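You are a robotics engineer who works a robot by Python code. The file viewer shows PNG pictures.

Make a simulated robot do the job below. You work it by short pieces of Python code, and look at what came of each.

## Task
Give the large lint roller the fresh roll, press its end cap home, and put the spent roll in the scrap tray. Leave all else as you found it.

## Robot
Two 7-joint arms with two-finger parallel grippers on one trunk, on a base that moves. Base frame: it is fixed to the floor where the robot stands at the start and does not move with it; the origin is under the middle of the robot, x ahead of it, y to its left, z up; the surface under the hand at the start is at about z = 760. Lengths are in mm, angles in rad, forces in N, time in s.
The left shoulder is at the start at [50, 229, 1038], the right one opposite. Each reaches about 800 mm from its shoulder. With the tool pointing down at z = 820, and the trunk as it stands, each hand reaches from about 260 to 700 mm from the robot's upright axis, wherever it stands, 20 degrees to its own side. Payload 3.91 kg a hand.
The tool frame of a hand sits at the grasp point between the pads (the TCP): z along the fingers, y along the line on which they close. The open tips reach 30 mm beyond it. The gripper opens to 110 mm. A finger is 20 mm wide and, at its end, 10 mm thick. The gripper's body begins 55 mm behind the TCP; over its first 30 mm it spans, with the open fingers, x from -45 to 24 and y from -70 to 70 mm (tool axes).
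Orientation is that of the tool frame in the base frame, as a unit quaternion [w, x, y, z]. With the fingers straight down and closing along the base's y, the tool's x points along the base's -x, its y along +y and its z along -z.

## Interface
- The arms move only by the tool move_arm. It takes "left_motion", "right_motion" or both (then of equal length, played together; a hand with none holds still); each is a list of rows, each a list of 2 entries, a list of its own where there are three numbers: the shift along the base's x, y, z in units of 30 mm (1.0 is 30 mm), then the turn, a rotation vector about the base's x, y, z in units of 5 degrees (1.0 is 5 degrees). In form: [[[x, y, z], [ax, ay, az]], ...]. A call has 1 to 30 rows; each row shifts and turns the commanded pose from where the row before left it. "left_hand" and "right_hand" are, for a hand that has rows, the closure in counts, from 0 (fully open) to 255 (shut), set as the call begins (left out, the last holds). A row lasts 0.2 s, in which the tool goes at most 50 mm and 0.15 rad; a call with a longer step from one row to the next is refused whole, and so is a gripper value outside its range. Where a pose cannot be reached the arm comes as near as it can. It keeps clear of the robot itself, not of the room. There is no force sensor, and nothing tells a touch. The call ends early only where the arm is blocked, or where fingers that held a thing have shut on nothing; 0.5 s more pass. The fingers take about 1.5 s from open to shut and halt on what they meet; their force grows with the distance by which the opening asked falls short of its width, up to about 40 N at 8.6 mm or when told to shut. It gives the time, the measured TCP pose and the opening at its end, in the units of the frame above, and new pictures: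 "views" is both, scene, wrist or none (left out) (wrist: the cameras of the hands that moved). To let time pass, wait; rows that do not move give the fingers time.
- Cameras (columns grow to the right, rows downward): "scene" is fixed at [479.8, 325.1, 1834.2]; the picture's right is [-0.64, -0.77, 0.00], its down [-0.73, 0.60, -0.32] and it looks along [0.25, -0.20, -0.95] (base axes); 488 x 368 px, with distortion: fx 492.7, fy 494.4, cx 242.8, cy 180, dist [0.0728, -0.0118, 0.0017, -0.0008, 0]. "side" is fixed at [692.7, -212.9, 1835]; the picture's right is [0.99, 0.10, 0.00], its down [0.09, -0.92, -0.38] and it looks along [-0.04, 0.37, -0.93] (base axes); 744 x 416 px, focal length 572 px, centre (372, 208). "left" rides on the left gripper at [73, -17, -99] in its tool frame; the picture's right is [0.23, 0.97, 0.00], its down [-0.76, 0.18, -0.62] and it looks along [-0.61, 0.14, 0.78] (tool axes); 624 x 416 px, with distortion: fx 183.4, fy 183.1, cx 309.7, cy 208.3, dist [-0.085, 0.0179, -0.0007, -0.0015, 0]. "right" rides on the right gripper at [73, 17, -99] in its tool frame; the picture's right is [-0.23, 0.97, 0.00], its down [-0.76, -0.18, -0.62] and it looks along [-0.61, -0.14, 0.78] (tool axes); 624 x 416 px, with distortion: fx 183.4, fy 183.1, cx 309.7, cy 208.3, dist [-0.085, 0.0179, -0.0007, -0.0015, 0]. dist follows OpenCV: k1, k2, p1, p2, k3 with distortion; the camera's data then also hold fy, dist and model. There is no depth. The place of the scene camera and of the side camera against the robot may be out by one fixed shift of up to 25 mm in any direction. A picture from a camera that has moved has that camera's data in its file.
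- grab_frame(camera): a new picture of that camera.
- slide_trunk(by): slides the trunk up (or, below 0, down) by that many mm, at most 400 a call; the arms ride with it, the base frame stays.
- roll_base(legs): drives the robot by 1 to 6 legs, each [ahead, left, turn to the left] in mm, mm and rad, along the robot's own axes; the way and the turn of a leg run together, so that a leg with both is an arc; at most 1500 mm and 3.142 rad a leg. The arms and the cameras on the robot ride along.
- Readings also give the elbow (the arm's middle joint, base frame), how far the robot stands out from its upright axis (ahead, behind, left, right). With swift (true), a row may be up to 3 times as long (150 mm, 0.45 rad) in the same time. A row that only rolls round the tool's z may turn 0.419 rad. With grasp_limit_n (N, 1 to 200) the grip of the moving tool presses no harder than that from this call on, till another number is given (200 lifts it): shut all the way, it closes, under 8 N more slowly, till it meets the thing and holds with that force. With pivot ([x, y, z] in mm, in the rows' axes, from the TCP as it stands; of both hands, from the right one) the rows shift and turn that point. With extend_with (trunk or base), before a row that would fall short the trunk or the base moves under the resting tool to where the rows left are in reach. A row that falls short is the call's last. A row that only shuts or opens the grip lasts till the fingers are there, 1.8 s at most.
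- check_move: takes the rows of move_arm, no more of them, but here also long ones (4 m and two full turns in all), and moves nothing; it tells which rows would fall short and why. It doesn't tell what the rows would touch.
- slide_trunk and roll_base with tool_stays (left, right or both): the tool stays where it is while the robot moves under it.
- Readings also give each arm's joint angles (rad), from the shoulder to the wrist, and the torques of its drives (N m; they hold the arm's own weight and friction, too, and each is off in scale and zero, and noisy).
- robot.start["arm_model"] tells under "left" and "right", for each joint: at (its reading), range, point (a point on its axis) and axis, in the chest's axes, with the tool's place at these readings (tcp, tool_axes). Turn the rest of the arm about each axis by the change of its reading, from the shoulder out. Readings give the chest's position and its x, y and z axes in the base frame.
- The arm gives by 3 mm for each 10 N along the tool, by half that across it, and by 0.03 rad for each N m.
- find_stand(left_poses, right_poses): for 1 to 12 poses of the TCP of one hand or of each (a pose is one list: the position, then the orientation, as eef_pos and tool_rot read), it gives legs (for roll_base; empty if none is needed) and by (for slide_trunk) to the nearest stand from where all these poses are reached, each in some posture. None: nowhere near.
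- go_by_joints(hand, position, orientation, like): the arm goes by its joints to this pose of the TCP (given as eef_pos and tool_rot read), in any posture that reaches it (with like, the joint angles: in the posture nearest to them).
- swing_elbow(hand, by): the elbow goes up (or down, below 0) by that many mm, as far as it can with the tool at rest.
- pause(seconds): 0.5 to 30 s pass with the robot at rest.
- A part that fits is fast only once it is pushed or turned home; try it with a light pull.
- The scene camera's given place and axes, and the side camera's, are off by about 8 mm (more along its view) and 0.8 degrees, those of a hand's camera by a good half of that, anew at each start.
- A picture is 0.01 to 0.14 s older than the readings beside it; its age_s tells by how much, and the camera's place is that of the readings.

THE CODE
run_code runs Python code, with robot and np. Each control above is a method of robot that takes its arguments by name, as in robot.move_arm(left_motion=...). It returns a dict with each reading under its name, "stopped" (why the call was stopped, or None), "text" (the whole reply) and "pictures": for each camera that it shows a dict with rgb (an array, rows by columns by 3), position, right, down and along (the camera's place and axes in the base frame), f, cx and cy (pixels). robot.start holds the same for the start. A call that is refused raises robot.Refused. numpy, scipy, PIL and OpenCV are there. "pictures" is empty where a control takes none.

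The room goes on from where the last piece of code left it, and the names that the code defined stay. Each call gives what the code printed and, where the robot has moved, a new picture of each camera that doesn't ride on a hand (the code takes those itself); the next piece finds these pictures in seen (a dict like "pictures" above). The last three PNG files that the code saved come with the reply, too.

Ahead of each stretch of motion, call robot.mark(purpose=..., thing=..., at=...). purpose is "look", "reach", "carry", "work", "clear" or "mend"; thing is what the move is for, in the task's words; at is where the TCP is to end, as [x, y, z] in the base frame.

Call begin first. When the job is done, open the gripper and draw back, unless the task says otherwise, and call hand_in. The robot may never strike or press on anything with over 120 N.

Request:
begin()

```text
The code runs in /workdir/runs/start0.
t: 0.0
left_eef_pos: [339.5, 241.5, 1198.5]
left_tool_rot: [0.0, -0.001, 1.0, 0.0]
left_gripper_width: 110.1
left_joint angles: [-0.175, 2.487, 0.799, 1.6, 2.539, -1.861, 0.658]
left_joint torques: [6.27, 4.02, 3.56, -4.26, -0.05, 0.12, -0.02]
left_elbow: [108.7, 406.3, 1286.3]
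right_eef_pos: [402.3, -107.3, 1168.9]
right_tool_rot: [0.0, 0.001, 1.0, 0.0]
right_gripper_width: 110.1
right_joint angles: [2.248, 0.433, -1.48, 1.401, -0.979, 2.011, -2.007]
right_joint torques: [11.16, -0.55, 4.74, -2.37, -0.01, -0.03, 0.01]
right_elbow: [272.8, -338.2, 1222.0]
trunk travel left (down, up): [-258.0, 245.0]
robot x, y, heading: [0.5, -2.2, -0.003]
stands out: [448.0, 295.0, 481.0, 406.0]
chest position: [-0.8, 0.7, 1037.8]
chest axes: [[1.0, 0.0, 0.0], [0.0, 1.0, 0.0], [0.0, 0.0, 1.0]]
at 0 s; pictures: scene, side
```

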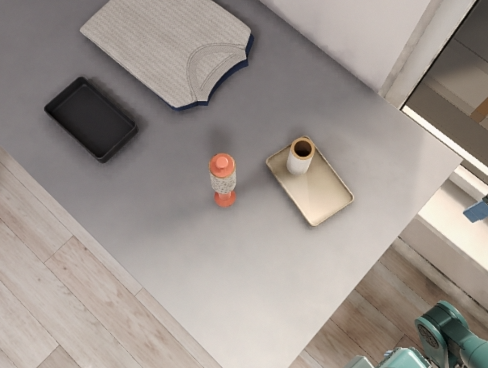

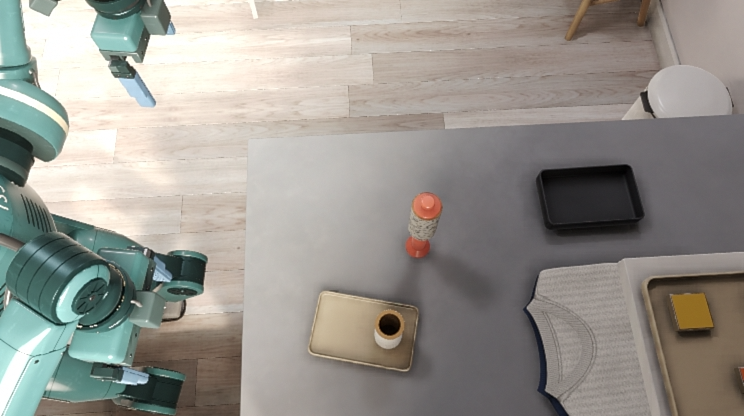

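```python
from PIL import Image
import cv2, json
print(robot.start.keys())
print(robot.start['arm_model'])
P={}
for c in ['scene','side','left','right']:
    r=robot.grab_frame(camera=c)
    P[c]=r['pictures'][c]
    print(c,{k:v for k,v in P[c].items() if k!='rgb'})
def crop(p,x0,y0,x1,y1,s,name):
    im=Image.fromarray(p['rgb']).crop((x0,y0,x1,y1)).resize((int((x1-x0)*s),int((y1-y0)*s)),Image.BICUBIC); im.save(name)
crop(P['scene'],190,120,370,240,6,'a.png')
crop(P['side'],290,170,490,390,5,'b.png')
Image.fromarray(np.vstack([P['left']['rgb'],P['right']['rgb']])).save('c.png')
```

```text
dict_keys(['stopped', 'text', 't', 'left_eef_pos', 'left_tool_rot', 'left_gripper_width', 'left_joint angles', 'left_joint torques', 'left_elbow', 'right_eef_pos', 'right_tool_rot', 'right_gripper_width', 'right_joint angles', 'right_joint torques', 'right_elbow', 'trunk travel left (down, up)', 'robot x, y, heading', 'stands out', 'chest position', 'chest axes', 'pictures', 'arm_model'])
{'left': {'at': [-0.17471, 2.48692, 0.79849, 1.59977, 2.5391, -1.85982, 0.65869], 'range': [[-1.15192, 2.96706], [-0.40143, 2.56563], [-2.56563, 2.56563], [0.03491, 2.51327], [-2.86234, 2.86234], [-2.00713, 2.00713], [-3.00197, 3.00197]], 'point': [[50.0, 164.6, 0.0], [50.0, 229.0, 0.0], [62.8, 285.6, 72.6], [108.0, 406.4, 248.3], [184.0, 362.0, 291.5], [338.8, 242.6, 349.8], [338.8, 242.6, 294.8]], 'axis': [[0.0, -1.0, 0.0], [0.9848, 0.0, -0.1738], [-0.1379, -0.6089, -0.7811], [0.6316, 0.5535, -0.5429], [-0.7586, 0.5856, -0.2856], [-0.611, -0.7917, -0.0003], [-0.0007, 0.0002, 1.0]], 'slides': [False, False, False, False, False, False, False], 'tcp': [338.9, 242.6, 159.8], 'tool_axes': [[-1.0, -0.0015, -0.0007], [-0.0015, 1.0, -0.0002], [0.0007, -0.0002, -1.0]]}, 'right': {'at': [2.24868, 0.43371, -1.47934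, 1.40115, -0.97896, 2.00992, -2.00643], 'range': [[-1.15192, 2.96706], [-0.40143, 2.56563], [-2.56563, 2.56563], [0.03491, 2.51327], [-2.86234, 2.86234], [-2.00713, 2.00713], [-3.00197, 3.00197]], 'point': [[50.0, -164.6, 0.0], [50.0, -229.0, 0.0], [115.7, -268.1, 52.9], [274.5, -341.2, 183.1], [324.4, -273.8, 233.9], [402.8, -106.6, 320.6], [402.7, -106.6, 265.6]], 'axis': [[0.0, -1.0, 0.0], [0.6271, 0.0, -0.779], [0.7068, -0.4202, 0.569], [-0.6544, -0.0829, 0.7516], [0.3841, 0.8197, 0.4248], [-0.9056, 0.4241, 0.0006], [-0.0007, -0.0001, -1.0]], 'slides': [False, False, False, False, False, False, False], 'tcp': [402.6, -106.6, 130.6], 'tool_axes': [[-1.0, 0.0023, 0.0007], [0.0023, 1.0, -0.0001], [-0.0007, -0.0001, -1.0]]}}
scene {'position': array([ 479.8,  325.1, 1834.2]), 'right': array([-0.6365, -0.7713,  0.    ]), 'down': array([-0.7312,  0.6035, -0.318 ]), 'along': array([ 0.2453, -0.2024, -0.9481]), 'f': 492.7, 'cx': 242.8, 'cy': 180.0, 'fy': 494.4, 'dist': array([ 0.0728, -0.0118,  0.0017, -0.0008,  0.    ]), 'model': 'radial', 'age_s': 0.043}
side {'position': array([ 692.7, -212.9, 1835. ]), 'right': array([0.995 , 0.0997, 0.    ]), 'down': array([ 0.0923, -0.9218, -0.3765]), 'along': array([-0.0375,  0.3746, -0.9264]), 'f': 571.5, 'cx': 372.0, 'cy': 208.0, 'age_s': 0.043}
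left {'position': array([ 266.9,  224.5, 1295.7]), 'right': array([-2.281e-01,  9.736e-01, -2.000e-04]), 'down': array([0.761 , 0.1784, 0.6237]), 'along': array([ 0.6073,  0.1422, -0.7817]), 'f': 183.4, 'cx': 309.7, 'cy': 208.3, 'fy': 183.1, 'dist': array([-0.085 ,  0.0179, -0.0007, -0.0015,  0.    ]), 'model': 'radial', 'age_s': 0.047}
right {'position': array([ 328.2,  -90.3, 1267. ]), 'right': array([ 0.2285,  0.9735, -0.0013]), 'down': array([ 0.7618, -0.178 ,  0.6229]), 'along': array([ 0.6062, -0.1433, -0.7823]), 'f': 183.4, 'cx': 309.7, 'cy': 208.3, 'fy': 183.1, 'dist': array([-0.085 ,  0.0179, -0.0007, -0.0015,  0.    ]), 'model': 'radial', 'age_s': 0.048}
at 0 s; pictures: a.png, b.png, c.png
```

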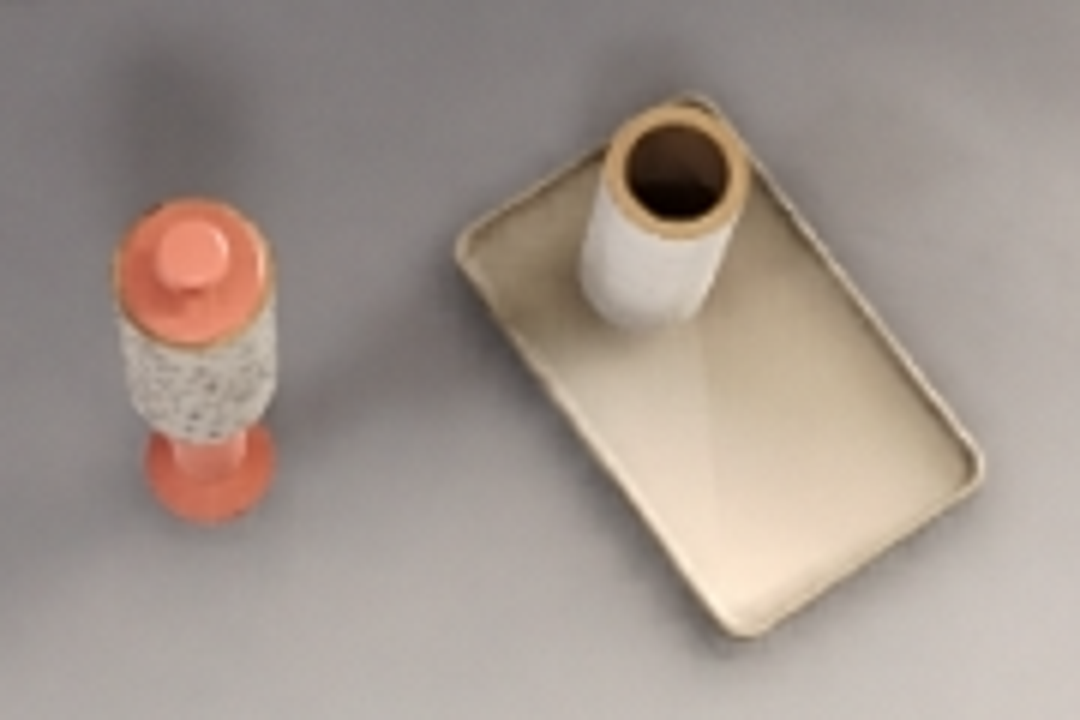

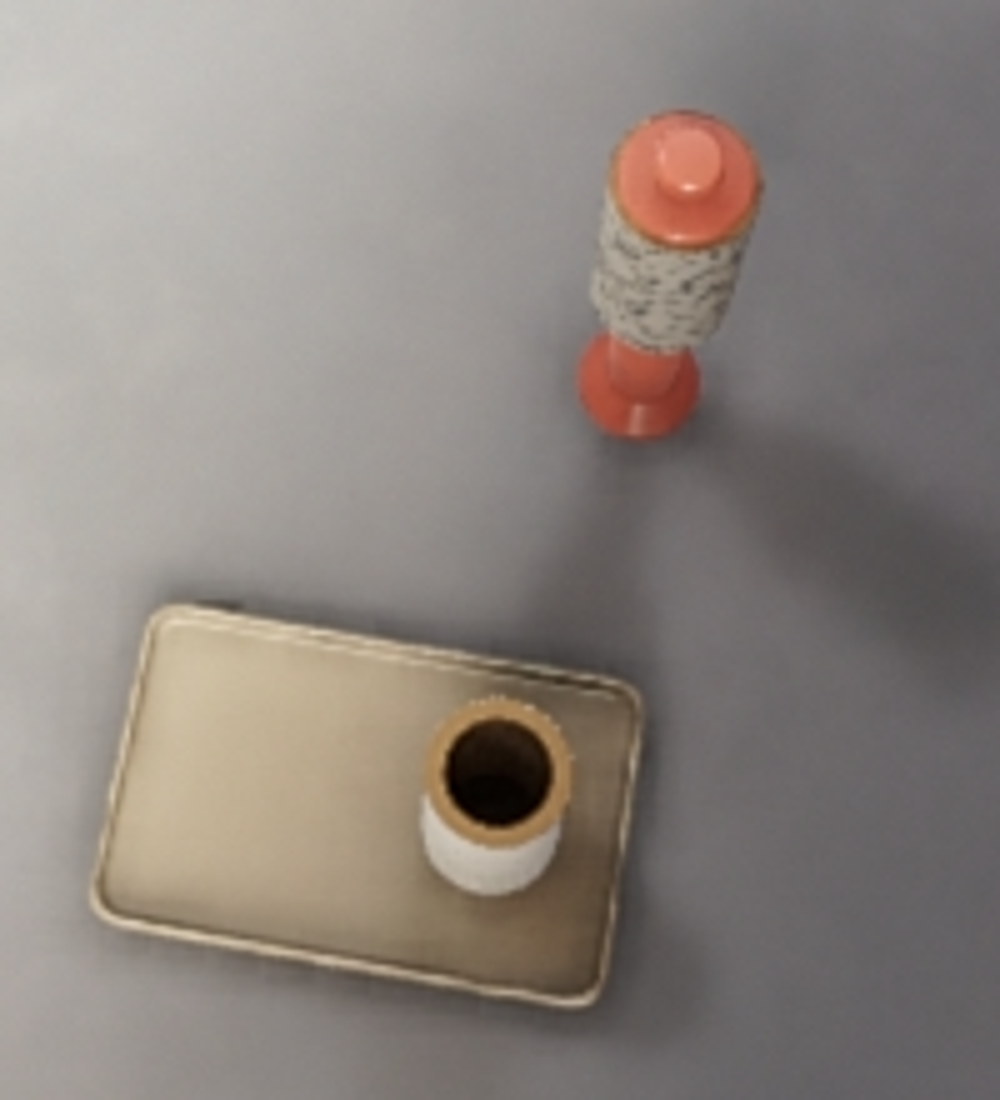

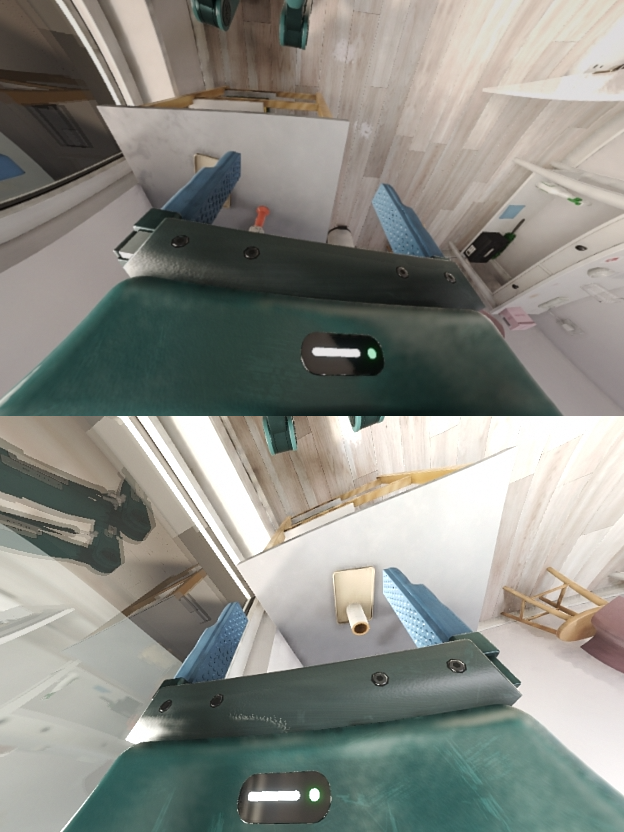

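```python
def K(p): return np.array([[p['f'],0,p['cx']],[0,p.get('fy',p['f']),p['cy']],[0,0,1.]])
def Rc(p): return np.array([p['right'],p['down'],p['along']]).astype(float)
def ray(p,u,v):
    d=np.array(p.get('dist',np.zeros(5)),float)
    n=cv2.undistortPointsIter(np.array([[[u,v]]],float),K(p),d,None,None,(cv2.TERM_CRITERIA_COUNT|cv2.TERM_CRITERIA_EPS,100,1e-9))[0,0]
    w=Rc(p).T@np.array([n[0],n[1],1.]); return np.array(p['position'],float),w/np.linalg.norm(w)
def proj(p,X):
    X=np.atleast_2d(np.array(X,float)); c=(X-np.array(p['position']))@Rc(p).T
    d=np.array(p.get('dist',np.zeros(5)),float)
    return cv2.projectPoints(c,np.zeros(3),np.zeros(3),K(p),d)[0][:,0]
def atz(p,u,v,z):
    o,w=ray(p,u,v); return o+w*(z-o[2])/w[2]
def tri(obs):
    A=np.zeros((3,3));b=np.zeros(3);rs=[]
    for p,u,v in obs:
        o,w=ray(p,u,v);M=np.eye(3)-np.outer(w,w);A+=M;b+=M@o;rs.append((o,M))
    X=np.linalg.solve(A,b); return X.round(1),[round(np.linalg.norm(M@(X-o)),1) for o,M in rs]
sa=lambda x,y:(P['scene'],190+x/6-.5,120+y/6-.5)
sb=lambda x,y:(P['side'],290+x/5-.5,170+y/5-.5)
print('knob top',tri([sa(192,252),sb(690,160)]))
print('roll top',tri([sa(195,275),sb(686,181)]))
print('base',tri([sa(210,463),sb(639,382)]))
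print('fresh top',tri([sa(677,171),sb(499,772)]))
print('tray c1',tri([sa(455,248),sb(640,685)]))
print('tray c2',tri([sa(697,88),sb(595,1005)]))
print('tray c3',tri([sa(985,470),sb(93,912)]))
print('tray c4',tri([sa(745,640),sb(160,608)]))
print('table corner', atz(P['side'],248,140,760), atz(P['scene'],462,158,760))
for a,b in [((81,77),(643,221)),((43,109),(630,165)),((102,162),(538,170)),((138,127),(546,229))]:
    print('black',tri([(P['scene'],*a),(P['side'],*b)]))
crop(P['side'],500,100,744,416,4,'a.png')
crop(P['left'],180,120,380,260,6,'b.png')
crop(P['right'],290,130,450,250,6,'c.png')
```

```text
knob top (array([748.5, 151. , 987.9]), [np.float64(2.7), np.float64(2.7)])
roll top (array([748.5, 151.3, 969. ]), [np.float64(2.3), np.float64(2.3)])
base (array([749.9, 151.9, 760. ]), [np.float64(3.8), np.float64(3.8)])
fresh top (array([705.1, -26.9, 859.8]), [np.float64(1.5), np.float64(1.5)])
tray c1 (array([756.1,  27.9, 770.8]), [np.float64(1.7), np.float64(1.7)])
tray c2 (array([747.9, -89.6, 767.1]), [np.float64(1.3), np.float64(1.3)])
tray c3 (array([562.9, -73.2, 757. ]), [np.float64(2.9), np.float64(2.9)])
tray c4 (array([572.1,  41.9, 759.8]), [np.float64(2.3), np.float64(2.3)])
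table corner [370.33448286 351.23989504 760.        ] [ 477.49225463 -328.15272008  760.        ]
black (array([1181.4,  234.1,  799.1]), [np.float64(5.0), np.float64(5.0)])
black (array([1158.3,  346.8,  812.1]), [np.float64(4.5), np.float64(4.5)])
black (array([974.5, 318.6, 806.4]), [np.float64(1.9), np.float64(1.9)])
black (array([998.7, 204.4, 785.9]), [np.float64(6.3), np.float64(6.3)])
at 0 s; pictures: a.png, b.png, c.png
```

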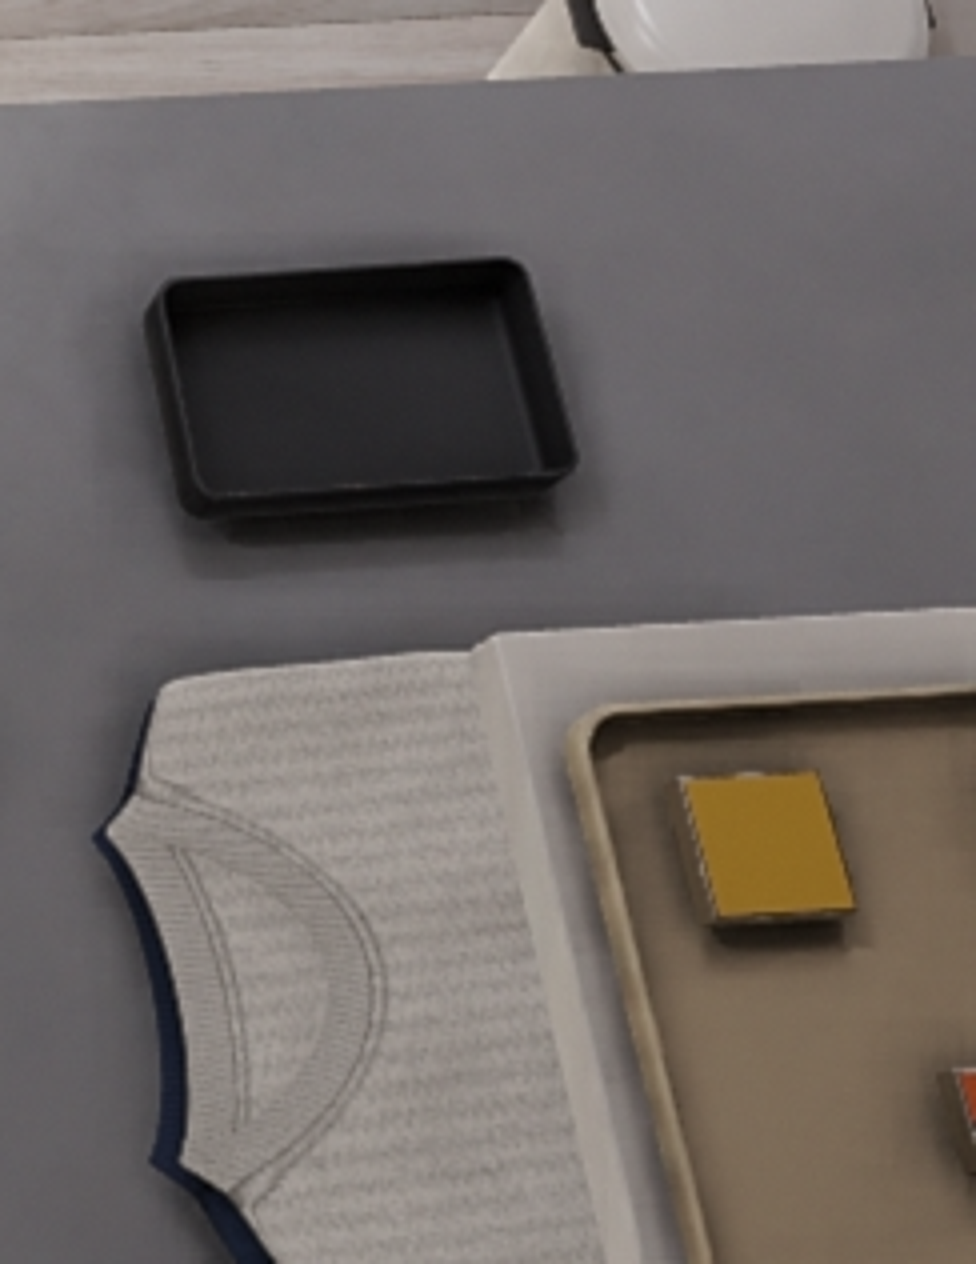

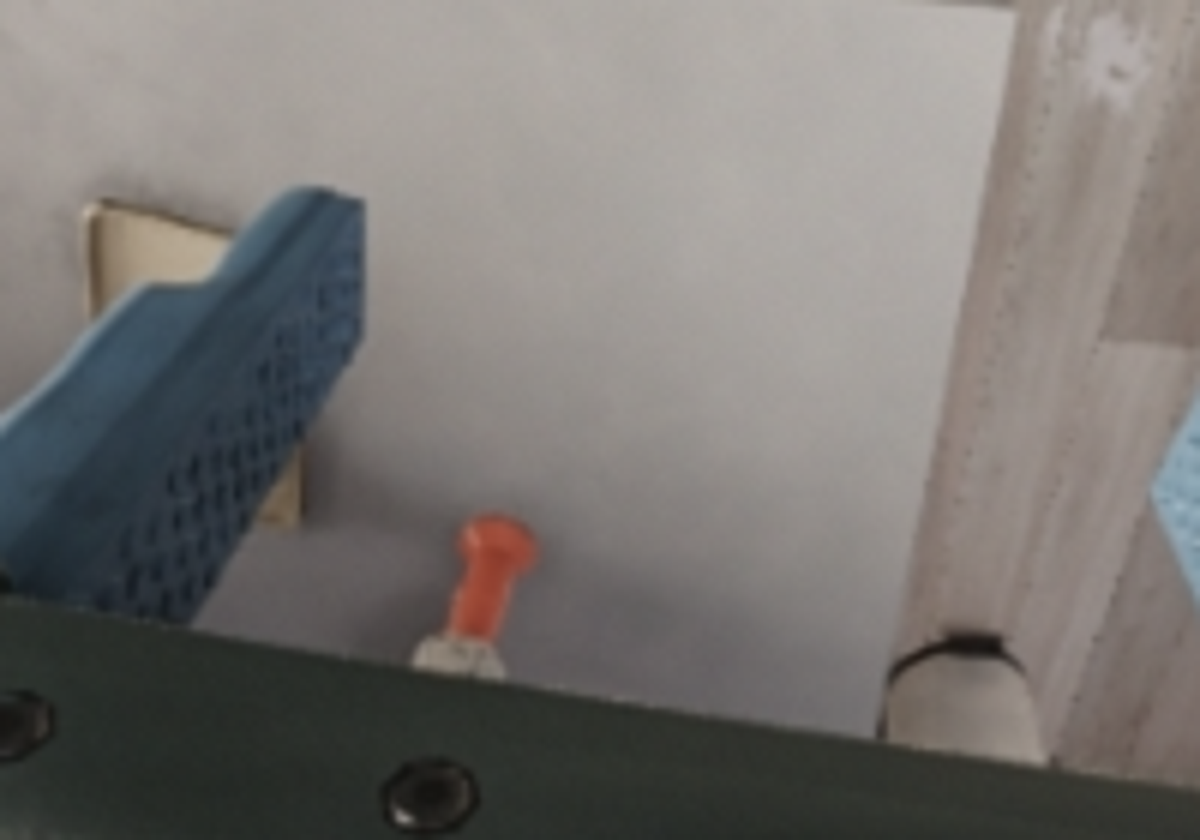

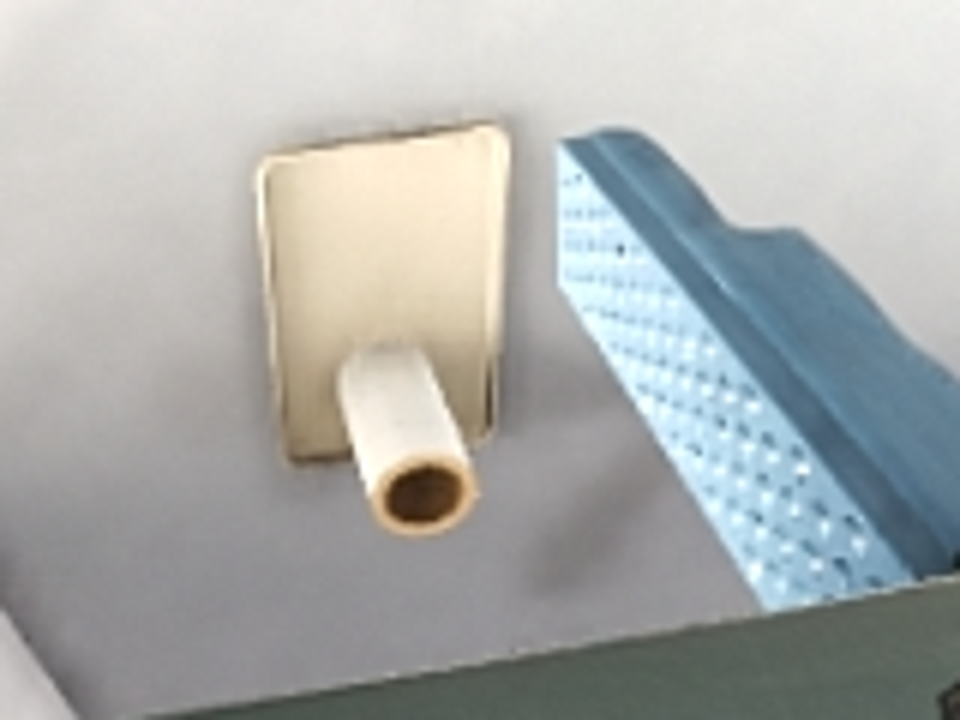

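```python
np.set_printoptions(suppress=True,precision=1,linewidth=150)
S=P['side'];C=P['scene']
for uv in [(248,140),(500,127),(740,115),(240,415)]: print('edge side',uv,atz(S,*uv,757))
for uv in [(0,146),(222,367),(289,367),(462,158),(380,95),(260,0)]: print('edge scene',uv,atz(C,*uv,757))
print('wheel',atz(S,207,262,100),atz(S,185,380,100), 'trunk', atz(S,55,215,900))
print('white leg',atz(S,255,17,0),'chair',atz(S,568,39,0),atz(S,641,24,0),'bin',atz(S,688,97,300),atz(S,625,118,0))
print('white leg L',atz(P['left'],484,91,0))
for uv in [(447,250),(475,200),(540,125),(490,305)]: print('L floor',uv,atz(P['left'],*uv,0))
for z in [1000,1100,1200,1300,1400]:
    X=atz(S,622,258,z); print('shelf',X,proj(C,X))
crop(P['left'],0,0,624,416,2,'a.png')
crop(P['right'],0,0,624,416,2,'b.png')
crop(P['side'],0,0,744,416,2,'c.png')
```

```text
edge side (248, 140) [369.4 352.8 757. ]
edge side (500, 127) [905.4 438.5 757. ]
edge side (740, 115) [1425.6  520.8  757. ]
edge side (240, 415) [ 455.5 -195.   757. ]
edge scene (0, 146) [1181.2  476.3  757. ]
edge scene (222, 367) [478.3 380.9 757. ]
edge scene (289, 367) [392.  276.1 757. ]
edge scene (462, 158) [ 477.5 -330.   757. ]
edge scene (380, 95) [ 713.8 -300.5  757. ]
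edge scene (260, 0) [1110.  -253.2  757. ]
wheel [122.7 253.7 100. ] [ 133.2 -105.2  100. ] trunk [101.9  96.4 900. ]
white leg [  69.1 1305.1    0. ] chair [1315.1 1321.1   -0. ] [1606.8 1424.1   -0. ] bin [1582.7  882.2  300. ] [1514.7  980.4    0. ]
white leg L [  88.4 1326.2    0. ]
L floor (447, 250) [1518.5 2184.5    0. ]
L floor (475, 200) [ 825.9 1941.1    0. ]
L floor (540, 125) [ 150.8 1900.9    0. ]
L floor (490, 305) [2753.8 4257.2    0. ]
shelf [1045.9   80.9 1000. ] [[155.5  29.4]]
shelf [1003.6   45.7 1100. ] [[176.2  -0.1]]
shelf [ 961.3   10.5 1200. ] [[202.  -37.3]]
shelf [ 919.   -24.6 1300. ] [[235.5 -85.9]]
shelf [ 876.7  -59.8 1400. ] [[ 280.8 -152.2]]
at 0 s; pictures: a.png, b.png, c.png
```

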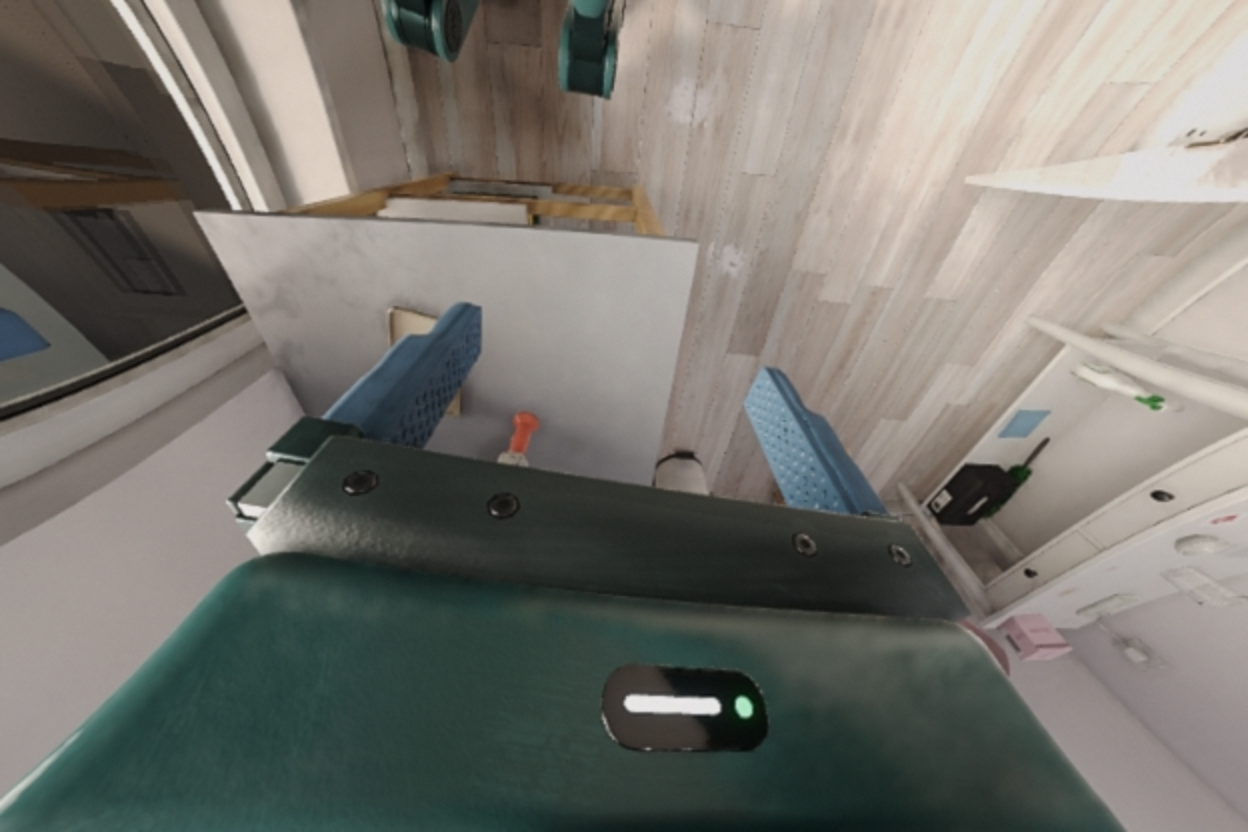

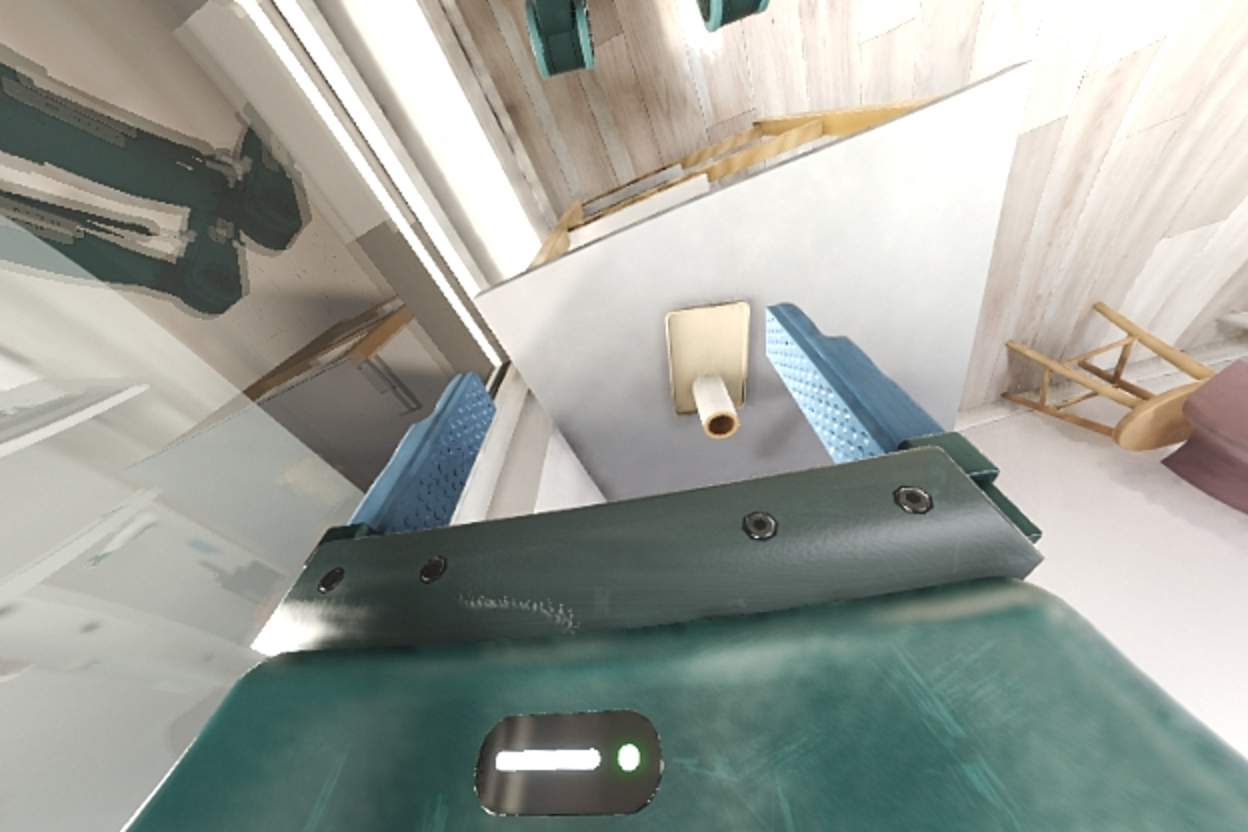

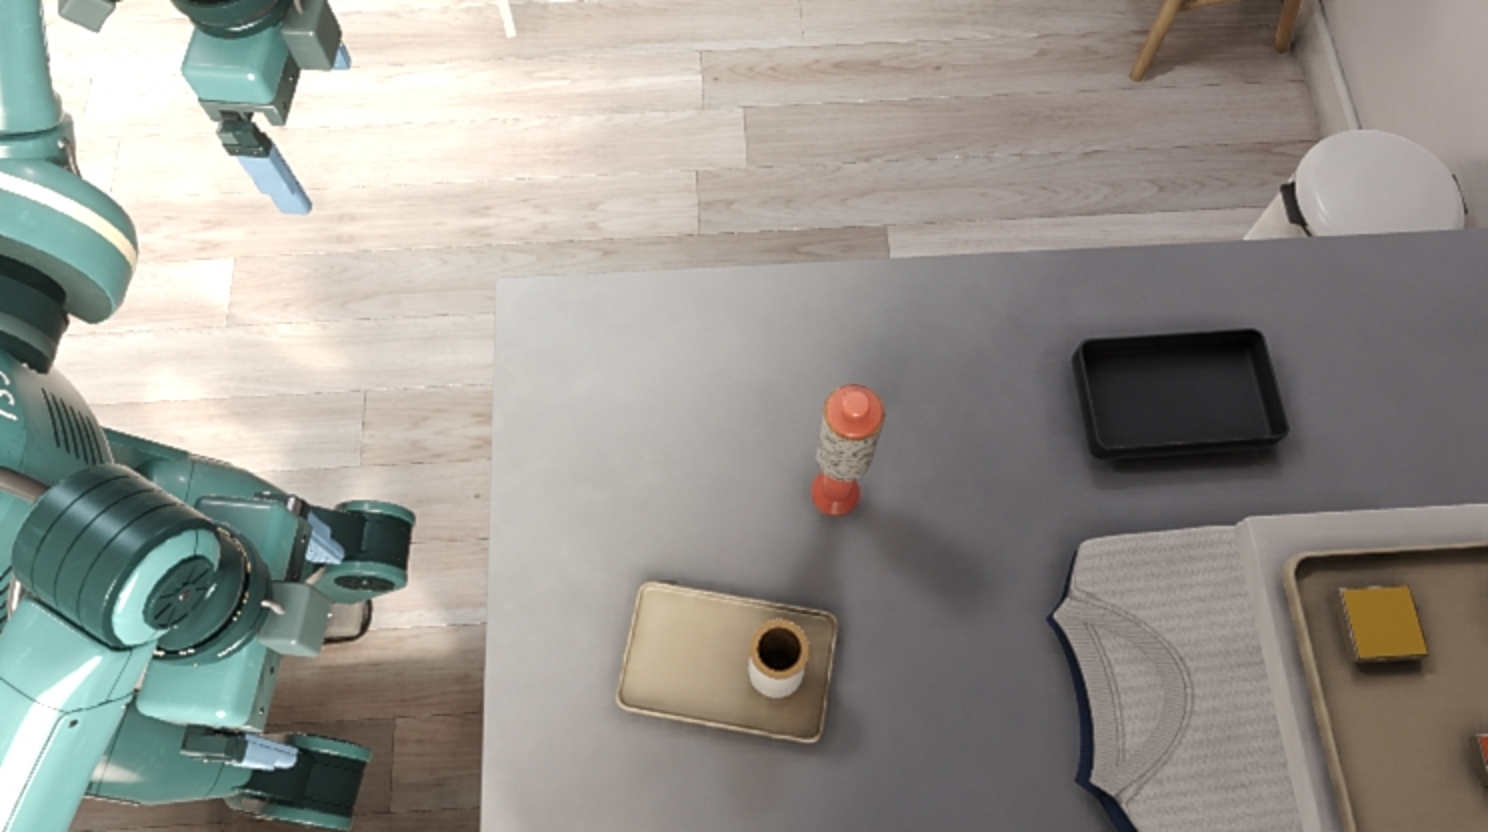

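```python
from scipy.spatial.transform import Rotation as Ro, Slerp
from scipy.optimize import least_squares
L0=P['left'];R0=P['right']
print('left wheel',tri([(S,207,268),(L0,293,48),(R0,368,11)]))
print('right wheel',tri([(S,184,388),(L0,213,26),(R0,282,37)]))
print('table leg feet',atz(L0,319,94,0),atz(R0,378,62,0),atz(L0,225,88,0))
print('desk feet',atz(L0,515,160,0),atz(L0,450,243,0))
print('stool feet',atz(R0,547,152,0),atz(R0,504,171,0),atz(R0,501,198,0))
print('corner',tri([(S,248,140),(L0,348.5,120),(R0,515,31)]), 'corner2',tri([(C,462,158),(L0,97,106),(R0,237,147)]))
print('fresh top',tri([sa(677,171),sb(499,772),(R0,290+423/6-.5,130+494/6-.5)]),atz(R0,290+423/6-.5,130+494/6-.5,860))
print('foot',atz(L0,180+498/6-.5,120+546/6-.5,762))
def aty(p,u,v,y):
    o,w=ray(p,u,v); return o+w*(y-o[1])/w[1]
for uv in [(166,292),(160,328),(135,322),(172,278),(147,383)]: print('grey box',aty(S,*uv,-107))
for uv in [(170,14),(166,34),(152,34),(43,12),(57,3)]: print('grey box L',aty(S,*uv,241))
AM=robot.start['arm_model']
def fk(h,q,full=False):
    m=AM[h];R=np.eye(3);t=np.zeros(3);pts=[]
    for i in range(7):
        p=np.array(m['point'][i]);a=np.array(m['axis'][i]);a=a/np.linalg.norm(a)
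        pts.append(R@p+t)
        Ri=Ro.from_rotvec(a*(q[i]-m['at'][i])).as_matrix()
        t=t+R@(p-Ri@p);R=R@Ri
    T=R@np.array(m['tcp'])+t; O=R@np.array(m['tool_axes']).T
    return (T,O,pts) if full else (T,O)
def ik(h,p,R,q0,w=0.5,wm=0.0):
    rg=np.array(AM[h]['range']);mid=rg.mean(1);hr=(rg[:,1]-rg[:,0])/2
    def f(q):
        T,O=fk(h,q); return np.r_[T-p,200*Ro.from_matrix(O@R.T).as_rotvec(),w*(q-q0),wm*((q-mid)/hr)**4]
    s=least_squares(f,np.clip(q0,rg[:,0]+.03,rg[:,1]-.03),bounds=(rg[:,0]+.02,rg[:,1]-.02),max_nfev=60)
    return s.x,np.linalg.norm(s.fun[:6])
def Rtool(az,tilt,camtop):
    # fingers point along azimuth az, tilt degrees below level
    a=np.radians(az);t=np.radians(tilt)
    z=np.array([np.cos(a)*np.cos(t),np.sin(a)*np.cos(t),-np.sin(t)])
    x=np.array([np.cos(a)*np.sin(t),np.sin(a)*np.sin(t),np.cos(t)])*(1 if camtop else -1)
    return np.array([x,np.cross(z,x),z]).T
np.set_printoptions(precision=2)
def follow(h,q,p1,R1,n=12,wm=3):
    p0,Ra=fk(h,q);rv=Ro.from_matrix(R1@Ra.T).as_rotvec();worst=0
    for s in np.linspace(0,1,n+1)[1:]:
        q,e=ik(h,p0+(p1-p0)*s,Ro.from_rotvec(rv*s).as_matrix()@Ra,q,w=4,wm=wm);worst=max(worst,e)
    return q,worst,np.degrees(np.linalg.norm(rv))
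for az in [-30,-50,-70]:
  for tilt,ct in [(18,True),(25,False)]:
    q,e,ang=follow('left',np.array(AM['left']['at']),np.array([490,-100,815-1038.]),Rtool(az,tilt,ct))
    print(az,tilt,ct,q,round(e,1),round(ang),fk('left',q,True)[2][3])
```

```text
left wheel (array([213.8, 150.9, 389.2]), [np.float64(11.6), np.float64(4.0), np.float64(9.7)])
right wheel (array([ 214.9, -154.4,  384.8]), [np.float64(17.3), np.float64(3.6), np.float64(14.1)])
table leg feet [381.7 310.8   0. ] [375.9 291.5   0. ] [ 472.6 -259.4    0. ]
desk feet [ 407.2 1968.6    0. ] [1402.3 2129.8    0. ]
stool feet [1188.5 1596.7    0. ] [1293.7 1322.5    0. ] [1594.3 1417.9    0. ]
corner (array([359.5, 362.1, 741.6]), [np.float64(5.1), np.float64(2.5), np.float64(6.2)]) corner2 (array([ 470.4, -344.4,  740.2]), [np.float64(7.9), np.float64(5.7), np.float64(7.7)])
fresh top (array([704.7, -26.2, 848.7]), [np.float64(5.6), np.float64(1.2), np.float64(4.6)]) [689.6 -25.7 860. ]
foot [732.6 150.5 762. ]
grey box [ 493.3 -107.  1323.3]
grey box [ 408.1 -107.  1095.9]
grey box [ 386.6 -107.  1125. ]
grey box [ 517.9 -107.  1380.9]
grey box [-107.2 -107.  -243.2]
grey box L [ 400.1  241.  1279.3]
grey box L [ 381.8  241.  1240. ]
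grey box L [ 362.6  241.  1237.7]
grey box L [ 232.6  241.  1263.6]
grey box L [ 260.6  241.  1282.7]
-30 18 True [-1.13  2.55  0.78  2.17  2.84  0.53  2.29] 158.1 156 [295.41 391.37  99.49]
-30 25 False [-1.13  2.55  0.87  2.17  0.16 -0.51  1.94] 152.6 71 [295.47 390.31 101.05]
-50 18 True [-1.13  2.55  0.81  2.12  2.79  0.34  2.23] 138.2 140 [295.44 391.   100.01]
-50 25 False [-1.13  2.55  0.84  2.11 -0.09 -0.3   2.  ] 135.0 80 [295.46 390.67 100.5 ]
-70 18 True [-1.13  2.55  0.79  2.05  1.97  0.19  2.89] 132.4 125 [295.42 391.23  99.69]
-70 25 False [-1.13  2.55  0.82  2.04 -0.87 -0.11  2.6 ] 129.4 93 [295.45 390.86 100.22]
at 0 s; pictures: none, as the robot has not moved
```

```python
rng=np.random.default_rng(0)
def sols(h,p,R,n=14,qref=None):
    rg=np.array(AM[h]['range']);out=[]
    for i in range(n):
        q0=rng.uniform(rg[:,0],rg[:,1]);q,e=ik(h,p,R,q0,w=0.02,wm=2)
        if e<1.5 and all(np.abs(q-o).max()>.3 for o in out): out.append(q)
    for q in out:
        print('   ',q,'margin',np.minimum(q-rg[:,0],rg[:,1]-q).min().round(2),'elbow',fk(h,q,True)[2][3].round(0))
    return out
for az in [-35,-60]:
  for tilt,ct in [(18,True),(25,False)]:
    print(az,tilt,ct); sols('left',np.array([495,-100,810-1038.]),Rtool(az,tilt,ct))
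print('right')
for nm,p in [('cap',[495,-100,1000]),('up',[495,-100,1090]),('fresh',[665,-171,840]),('tray',[420,210,840]),('capdown',[480,-250,800])]:
    for t in [90,65]:
        print(nm,t); sols('right',np.array(p)-[0,0,1038.],Rtool(15,t,False),n=8)
```

```text
-35 18 True
    [ 1.02  0.3  -1.54  1.8  -0.15 -0.92 -1.81] margin 0.7 elbow [ 308.  302. -157.]
-35 25 False
    [ 0.7   0.19 -1.12  1.81  0.03 -1.    0.76] margin 0.59 elbow [ 254.  270. -231.]
    [ 1.03  0.28 -1.47  1.81  0.06 -0.98  1.17] margin 0.68 elbow [ 311.  296. -155.]
-60 18 True
    [ 0.56  0.22 -0.85  1.72 -2.38  0.66 -0.18] margin 0.49 elbow [ 224.  282. -252.]
    [ 0.33 -0.08 -0.49  1.72  0.72 -0.93  2.56] margin 0.33 elbow [ 166.  196. -286.]
    [ 1.55  0.32 -2.1   1.72  2.58  0.41  2.18] margin 0.28 elbow [349. 310. -17.]
-60 25 False
    [ 0.93  0.37 -1.27  1.72  0.7  -0.58  0.32] margin 0.78 elbow [ 291.  325. -171.]
    [ 1.15  0.41 -1.54  1.72 -2.57  0.45 -2.47] margin 0.29 elbow [ 317.  334. -118.]
    [ 0.39 -0.06 -0.53  1.72 -2.51  1.04  2.69] margin 0.31 elbow [ 184.  199. -279.]
    [ 0.67  0.25 -0.93  1.72  0.73 -0.77 -0.03] margin 0.65 elbow [ 248.  289. -232.]
right
cap 90
cap 65
    [ 1.99  0.62 -1.65  1.82  1.58 -1.39  0.96] margin 0.62 elbow [ 292. -393.  106.]
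    [-1.    2.55  1.29  1.82 -1.45  1.25 -2.19] margin 0.02 elbow [ 278. -387.  140.]
    [ 2.02  0.62 -1.69  1.82 -1.54  1.36 -2.18] margin 0.64 elbow [ 290. -392.  112.]
up 90
    [ 2.23  0.33 -1.85  1.22 -0.97  1.74 -2.55] margin 0.26 elbow [ 290. -311.  180.]
up 65
    [ 2.18  0.56 -1.65  1.65  1.78 -1.48  0.84] margin 0.53 elbow [ 275. -377.  155.]
    [ 2.18  0.56 -1.66  1.65 -1.36  1.48 -2.3 ] margin 0.53 elbow [ 275. -376.  156.]
fresh 90
fresh 65
    [ 1.44  0.47 -1.4   1.11  1.25 -1.21  0.39] margin 0.8 elbow [ 333. -352.  -35.]
    [ 1.58  0.47 -1.68  1.11 -1.69  1.08 -2.72] margin 0.28 elbow [ 335. -353.    0.]
tray 90
tray 65
    [ 1.54 -0.33 -1.63  1.29  1.13 -1.43  1.4 ] margin 0.08 elbow [ 337. -111.  -10.]
    [ 1.59 -0.33 -1.67  1.29 -1.96  1.39 -1.72] margin 0.07 elbow [ 337. -110.    4.]
capdown 90
    [ 1.55  0.88 -1.69  1.7   1.54 -1.44  0.56] margin 0.57 elbow [ 264. -455.   -7.]
    [-1.09  2.45  0.73  1.7  -1.22  1.03 -2.65] margin 0.06 elbow [ 277. -415.  100.]
    [ 1.58  0.87 -1.73  1.7  -1.59  1.42 -2.58] margin 0.42 elbow [ 264. -454.   -2.]
capdown 65
    [ 0.52 -0.38  0.43  2.01  2.84  1.97  2.37] margin 0.03 elbow [ 211. -123. -244.]
    [-0.94  2.34  0.52  2.01 -1.83  0.6  -2.15] margin 0.21 elbow [ 240. -446.  117.]
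    [ 1.46  1.1  -1.66  2.01 -1.99  1.09 -2.38] margin 0.5 elbow [ 208. -496.  -19.]
at 0 s; pictures: none, as the robot has not moved
```

```python
th=-np.radians(81)
# orbit round the table corner: corner at (360,42) in the robot's axes after leg 1
legs=[[0,320,0],[42*th,-360*th,th],[122,490,0]]
def sim(legs):
    x=np.zeros(2);h=0
    for a,l,t in legs:
        for i in range(200):
            hh=h+t/400;x+=np.array([[np.cos(hh),-np.sin(hh)],[np.sin(hh),np.cos(hh)]])@[a/200,l/200];h+=t/200
        print(x,np.degrees(h),np.linalg.norm(x-[360,362]))
    return x,h
x,h=sim(legs)
assert np.linalg.norm(x-[765,667])<15
robot.mark(purpose='reach',thing='large lint roller',at=[722,253,1169])
r=robot.roll_base(legs=legs); print(r['text'])
for c in ['left','right']: P[c+'1']=robot.grab_frame(camera=c)['pictures'][c]
crop(P['left1'],0,0,624,416,2,'a.png');crop(P['right1'],0,0,624,416,2,'b.png')
```

```text
[  0. 320.] 0.0 362.4417194529349
[262.2 711. ] -81.00000000000004 362.4423559724244
[765.25 667.15] -81.00000000000004 507.2957118123028
t: 12.5
left_eef_pos: [1047.7, 342.3, 1198.3]
left_tool_rot: [0.001, 0.659, 0.752, 0.001]
left_gripper_width: 110.1
left_joint angles: [-0.175, 2.487, 0.799, 1.6, 2.539, -1.861, 0.658]
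left_joint torques: [6.25, 4.21, 3.5, -4.28, -0.06, 0.13, -0.02]
left_elbow: [1180.8, 591.7, 1288.0]
right_eef_pos: [710.2, 233.7, 1168.6]
right_tool_rot: [0.0, 0.662, 0.75, -0.001]
right_gripper_width: 110.1
right_joint angles: [2.248, 0.433, -1.48, 1.401, -0.979, 2.011, -2.007]
right_joint torques: [11.31, -0.62, 4.26, -3.16, 0.02, 0.05, -0.01]
right_elbow: [459.1, 330.6, 1223.3]
trunk travel left (down, up): [-258.0, 245.0]
robot x, y, heading: [765.2, 643.3, -1.439]
stands out: [448.0, 295.0, 481.0, 406.0]
chest position: [764.2, 646.7, 1038.2]
chest axes: [[0.1283, -0.9917, 0.0002], [0.9917, 0.1283, -0.0001], [0.0001, 0.0002, 1.0]]
cut short: leg 2
at 13 s; pictures: scene, side, a.png, b.png
```

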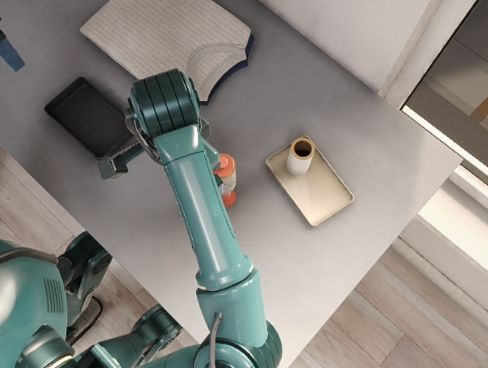

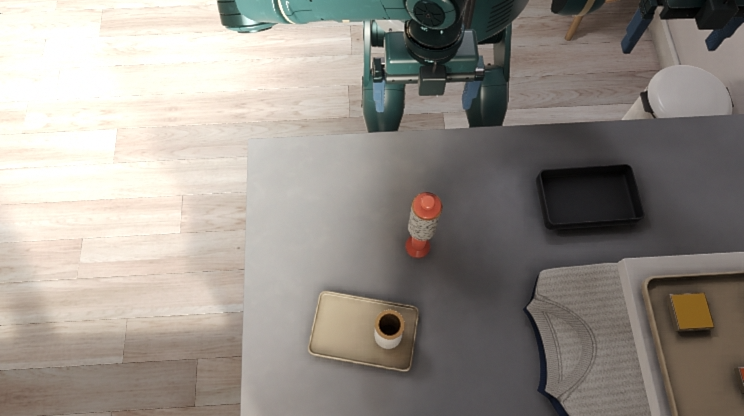

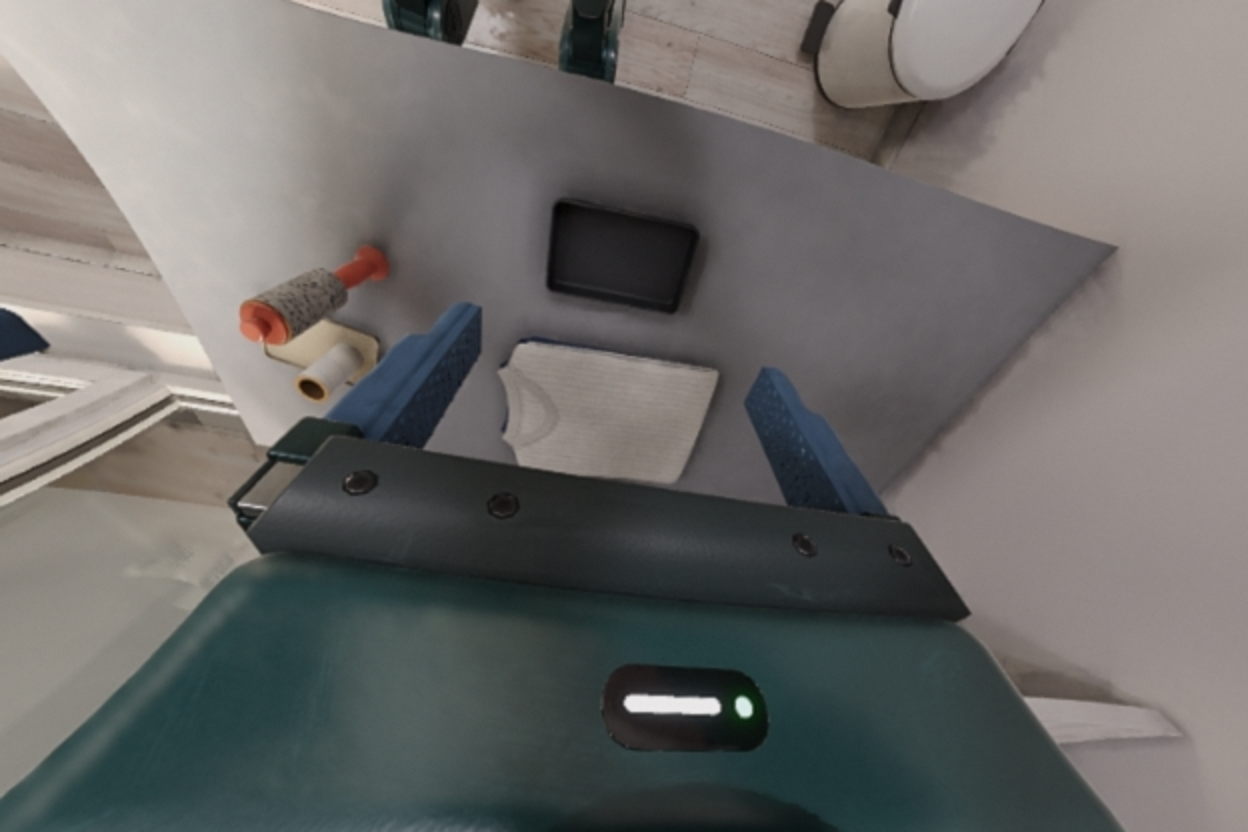

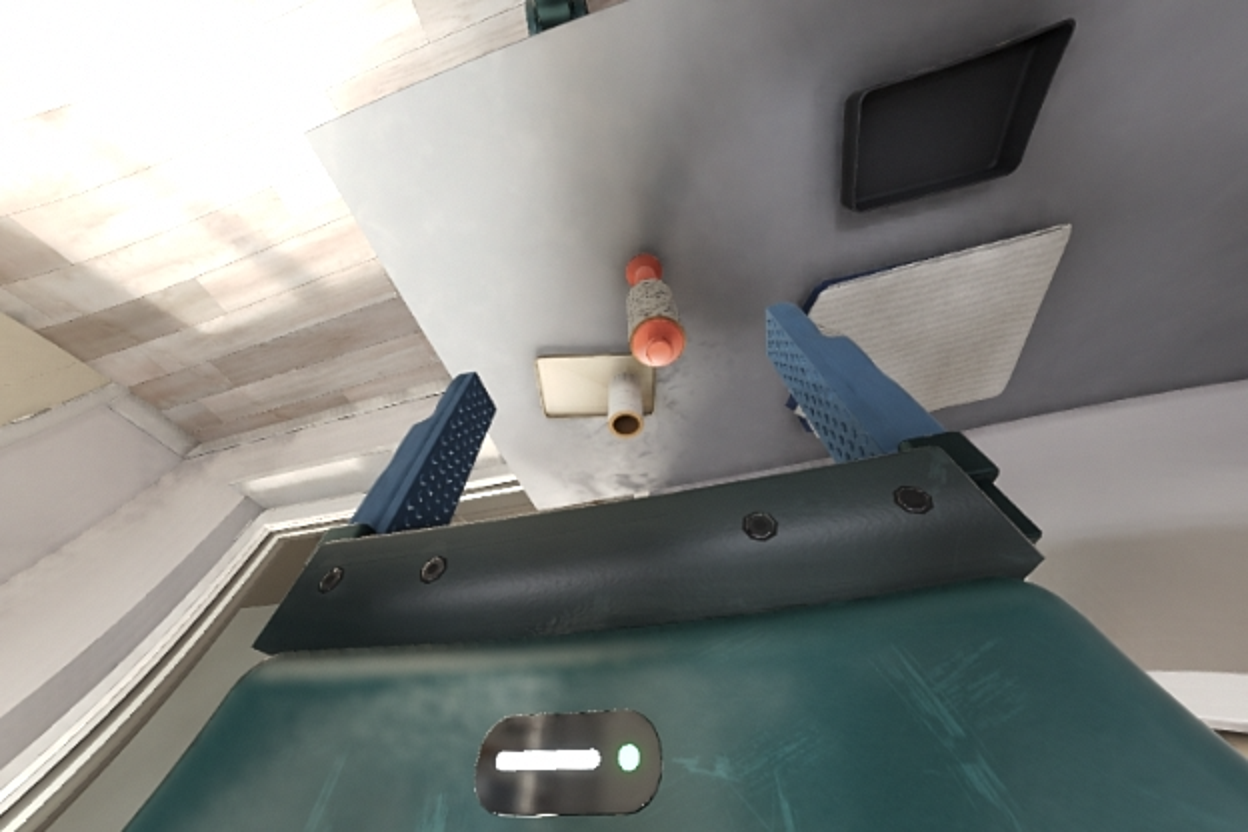

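```python
print(r['stopped'],[k for k in r.keys()])
def Rq(q): return Ro.from_quat([q[1],q[2],q[3],q[0]]).as_matrix()
def qR(R):
    q=Ro.from_matrix(R).as_quat(); return [float(q[3]),float(q[0]),float(q[1]),float(q[2])]
def snap(h,name,n=4):
    rs=[robot.grab_frame(camera=h) for i in range(n)]
    p=dict(rs[-1]['pictures'][h]);p['rgb']=np.mean([x['pictures'][h]['rgb'] for x in rs],0).round().astype(np.uint8)
    p['hand']=h
    if h in('left','right'):
        s=rs[-1] if h+'_eef_pos' in rs[-1] else r
        p['T']=np.array(s[h+'_eef_pos']);p['R']=Rq(s[h+'_tool_rot']);p['w']=s[h+'_gripper_width']
    P[name]=p;return p
print(robot.grab_frame(camera='left').keys())
L1=snap('left','L1');R1=snap('right','R1')
for p in (L1,R1):
    print(p['R'].T@(p['position']-p['T']), Rc(p)@p['R'])
    pts=np.array([[x,y,30] for y in(-55,55) for x in(10,-10)])
    print(proj(p,p['T']+pts@p['R'].T))
crop(R1,200,110,440,270,6,'a.png');crop(L1,100,100,260,220,8,'b.png');crop(L1,350,160,450,270,8,'c.png')
```

```text
None ['stopped', 'text', 't', 'left_eef_pos', 'left_tool_rot', 'left_gripper_width', 'left_joint angles', 'left_joint torques', 'left_elbow', 'right_eef_pos', 'right_tool_rot', 'right_gripper_width', 'right_joint angles', 'right_joint torques', 'right_elbow', 'trunk travel left (down, up)', 'robot x, y, heading', 'stands out', 'chest position', 'chest axes', 'cut short', 'pictures']
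dict_keys(['stopped', 'text', 'taken', 'pictures'])
[ 72.92 -15.79 -98.26] [[ 0.23  0.97  0.  ]
 [-0.76  0.18 -0.62]
 [-0.61  0.14  0.78]]
[[239.13 155.39]
 [239.12 178.54]
 [376.81 184.56]
 [366.89 203.47]]
[ 73.42  16.11 -98.92] [[-0.22  0.97  0.  ]
 [-0.76 -0.18 -0.62]
 [-0.61 -0.14  0.78]]
[[242.78 184.88]
 [252.62 203.75]
 [379.6  156.59]
 [379.63 179.51]]
at 13 s; pictures: a.png, b.png, c.png
```

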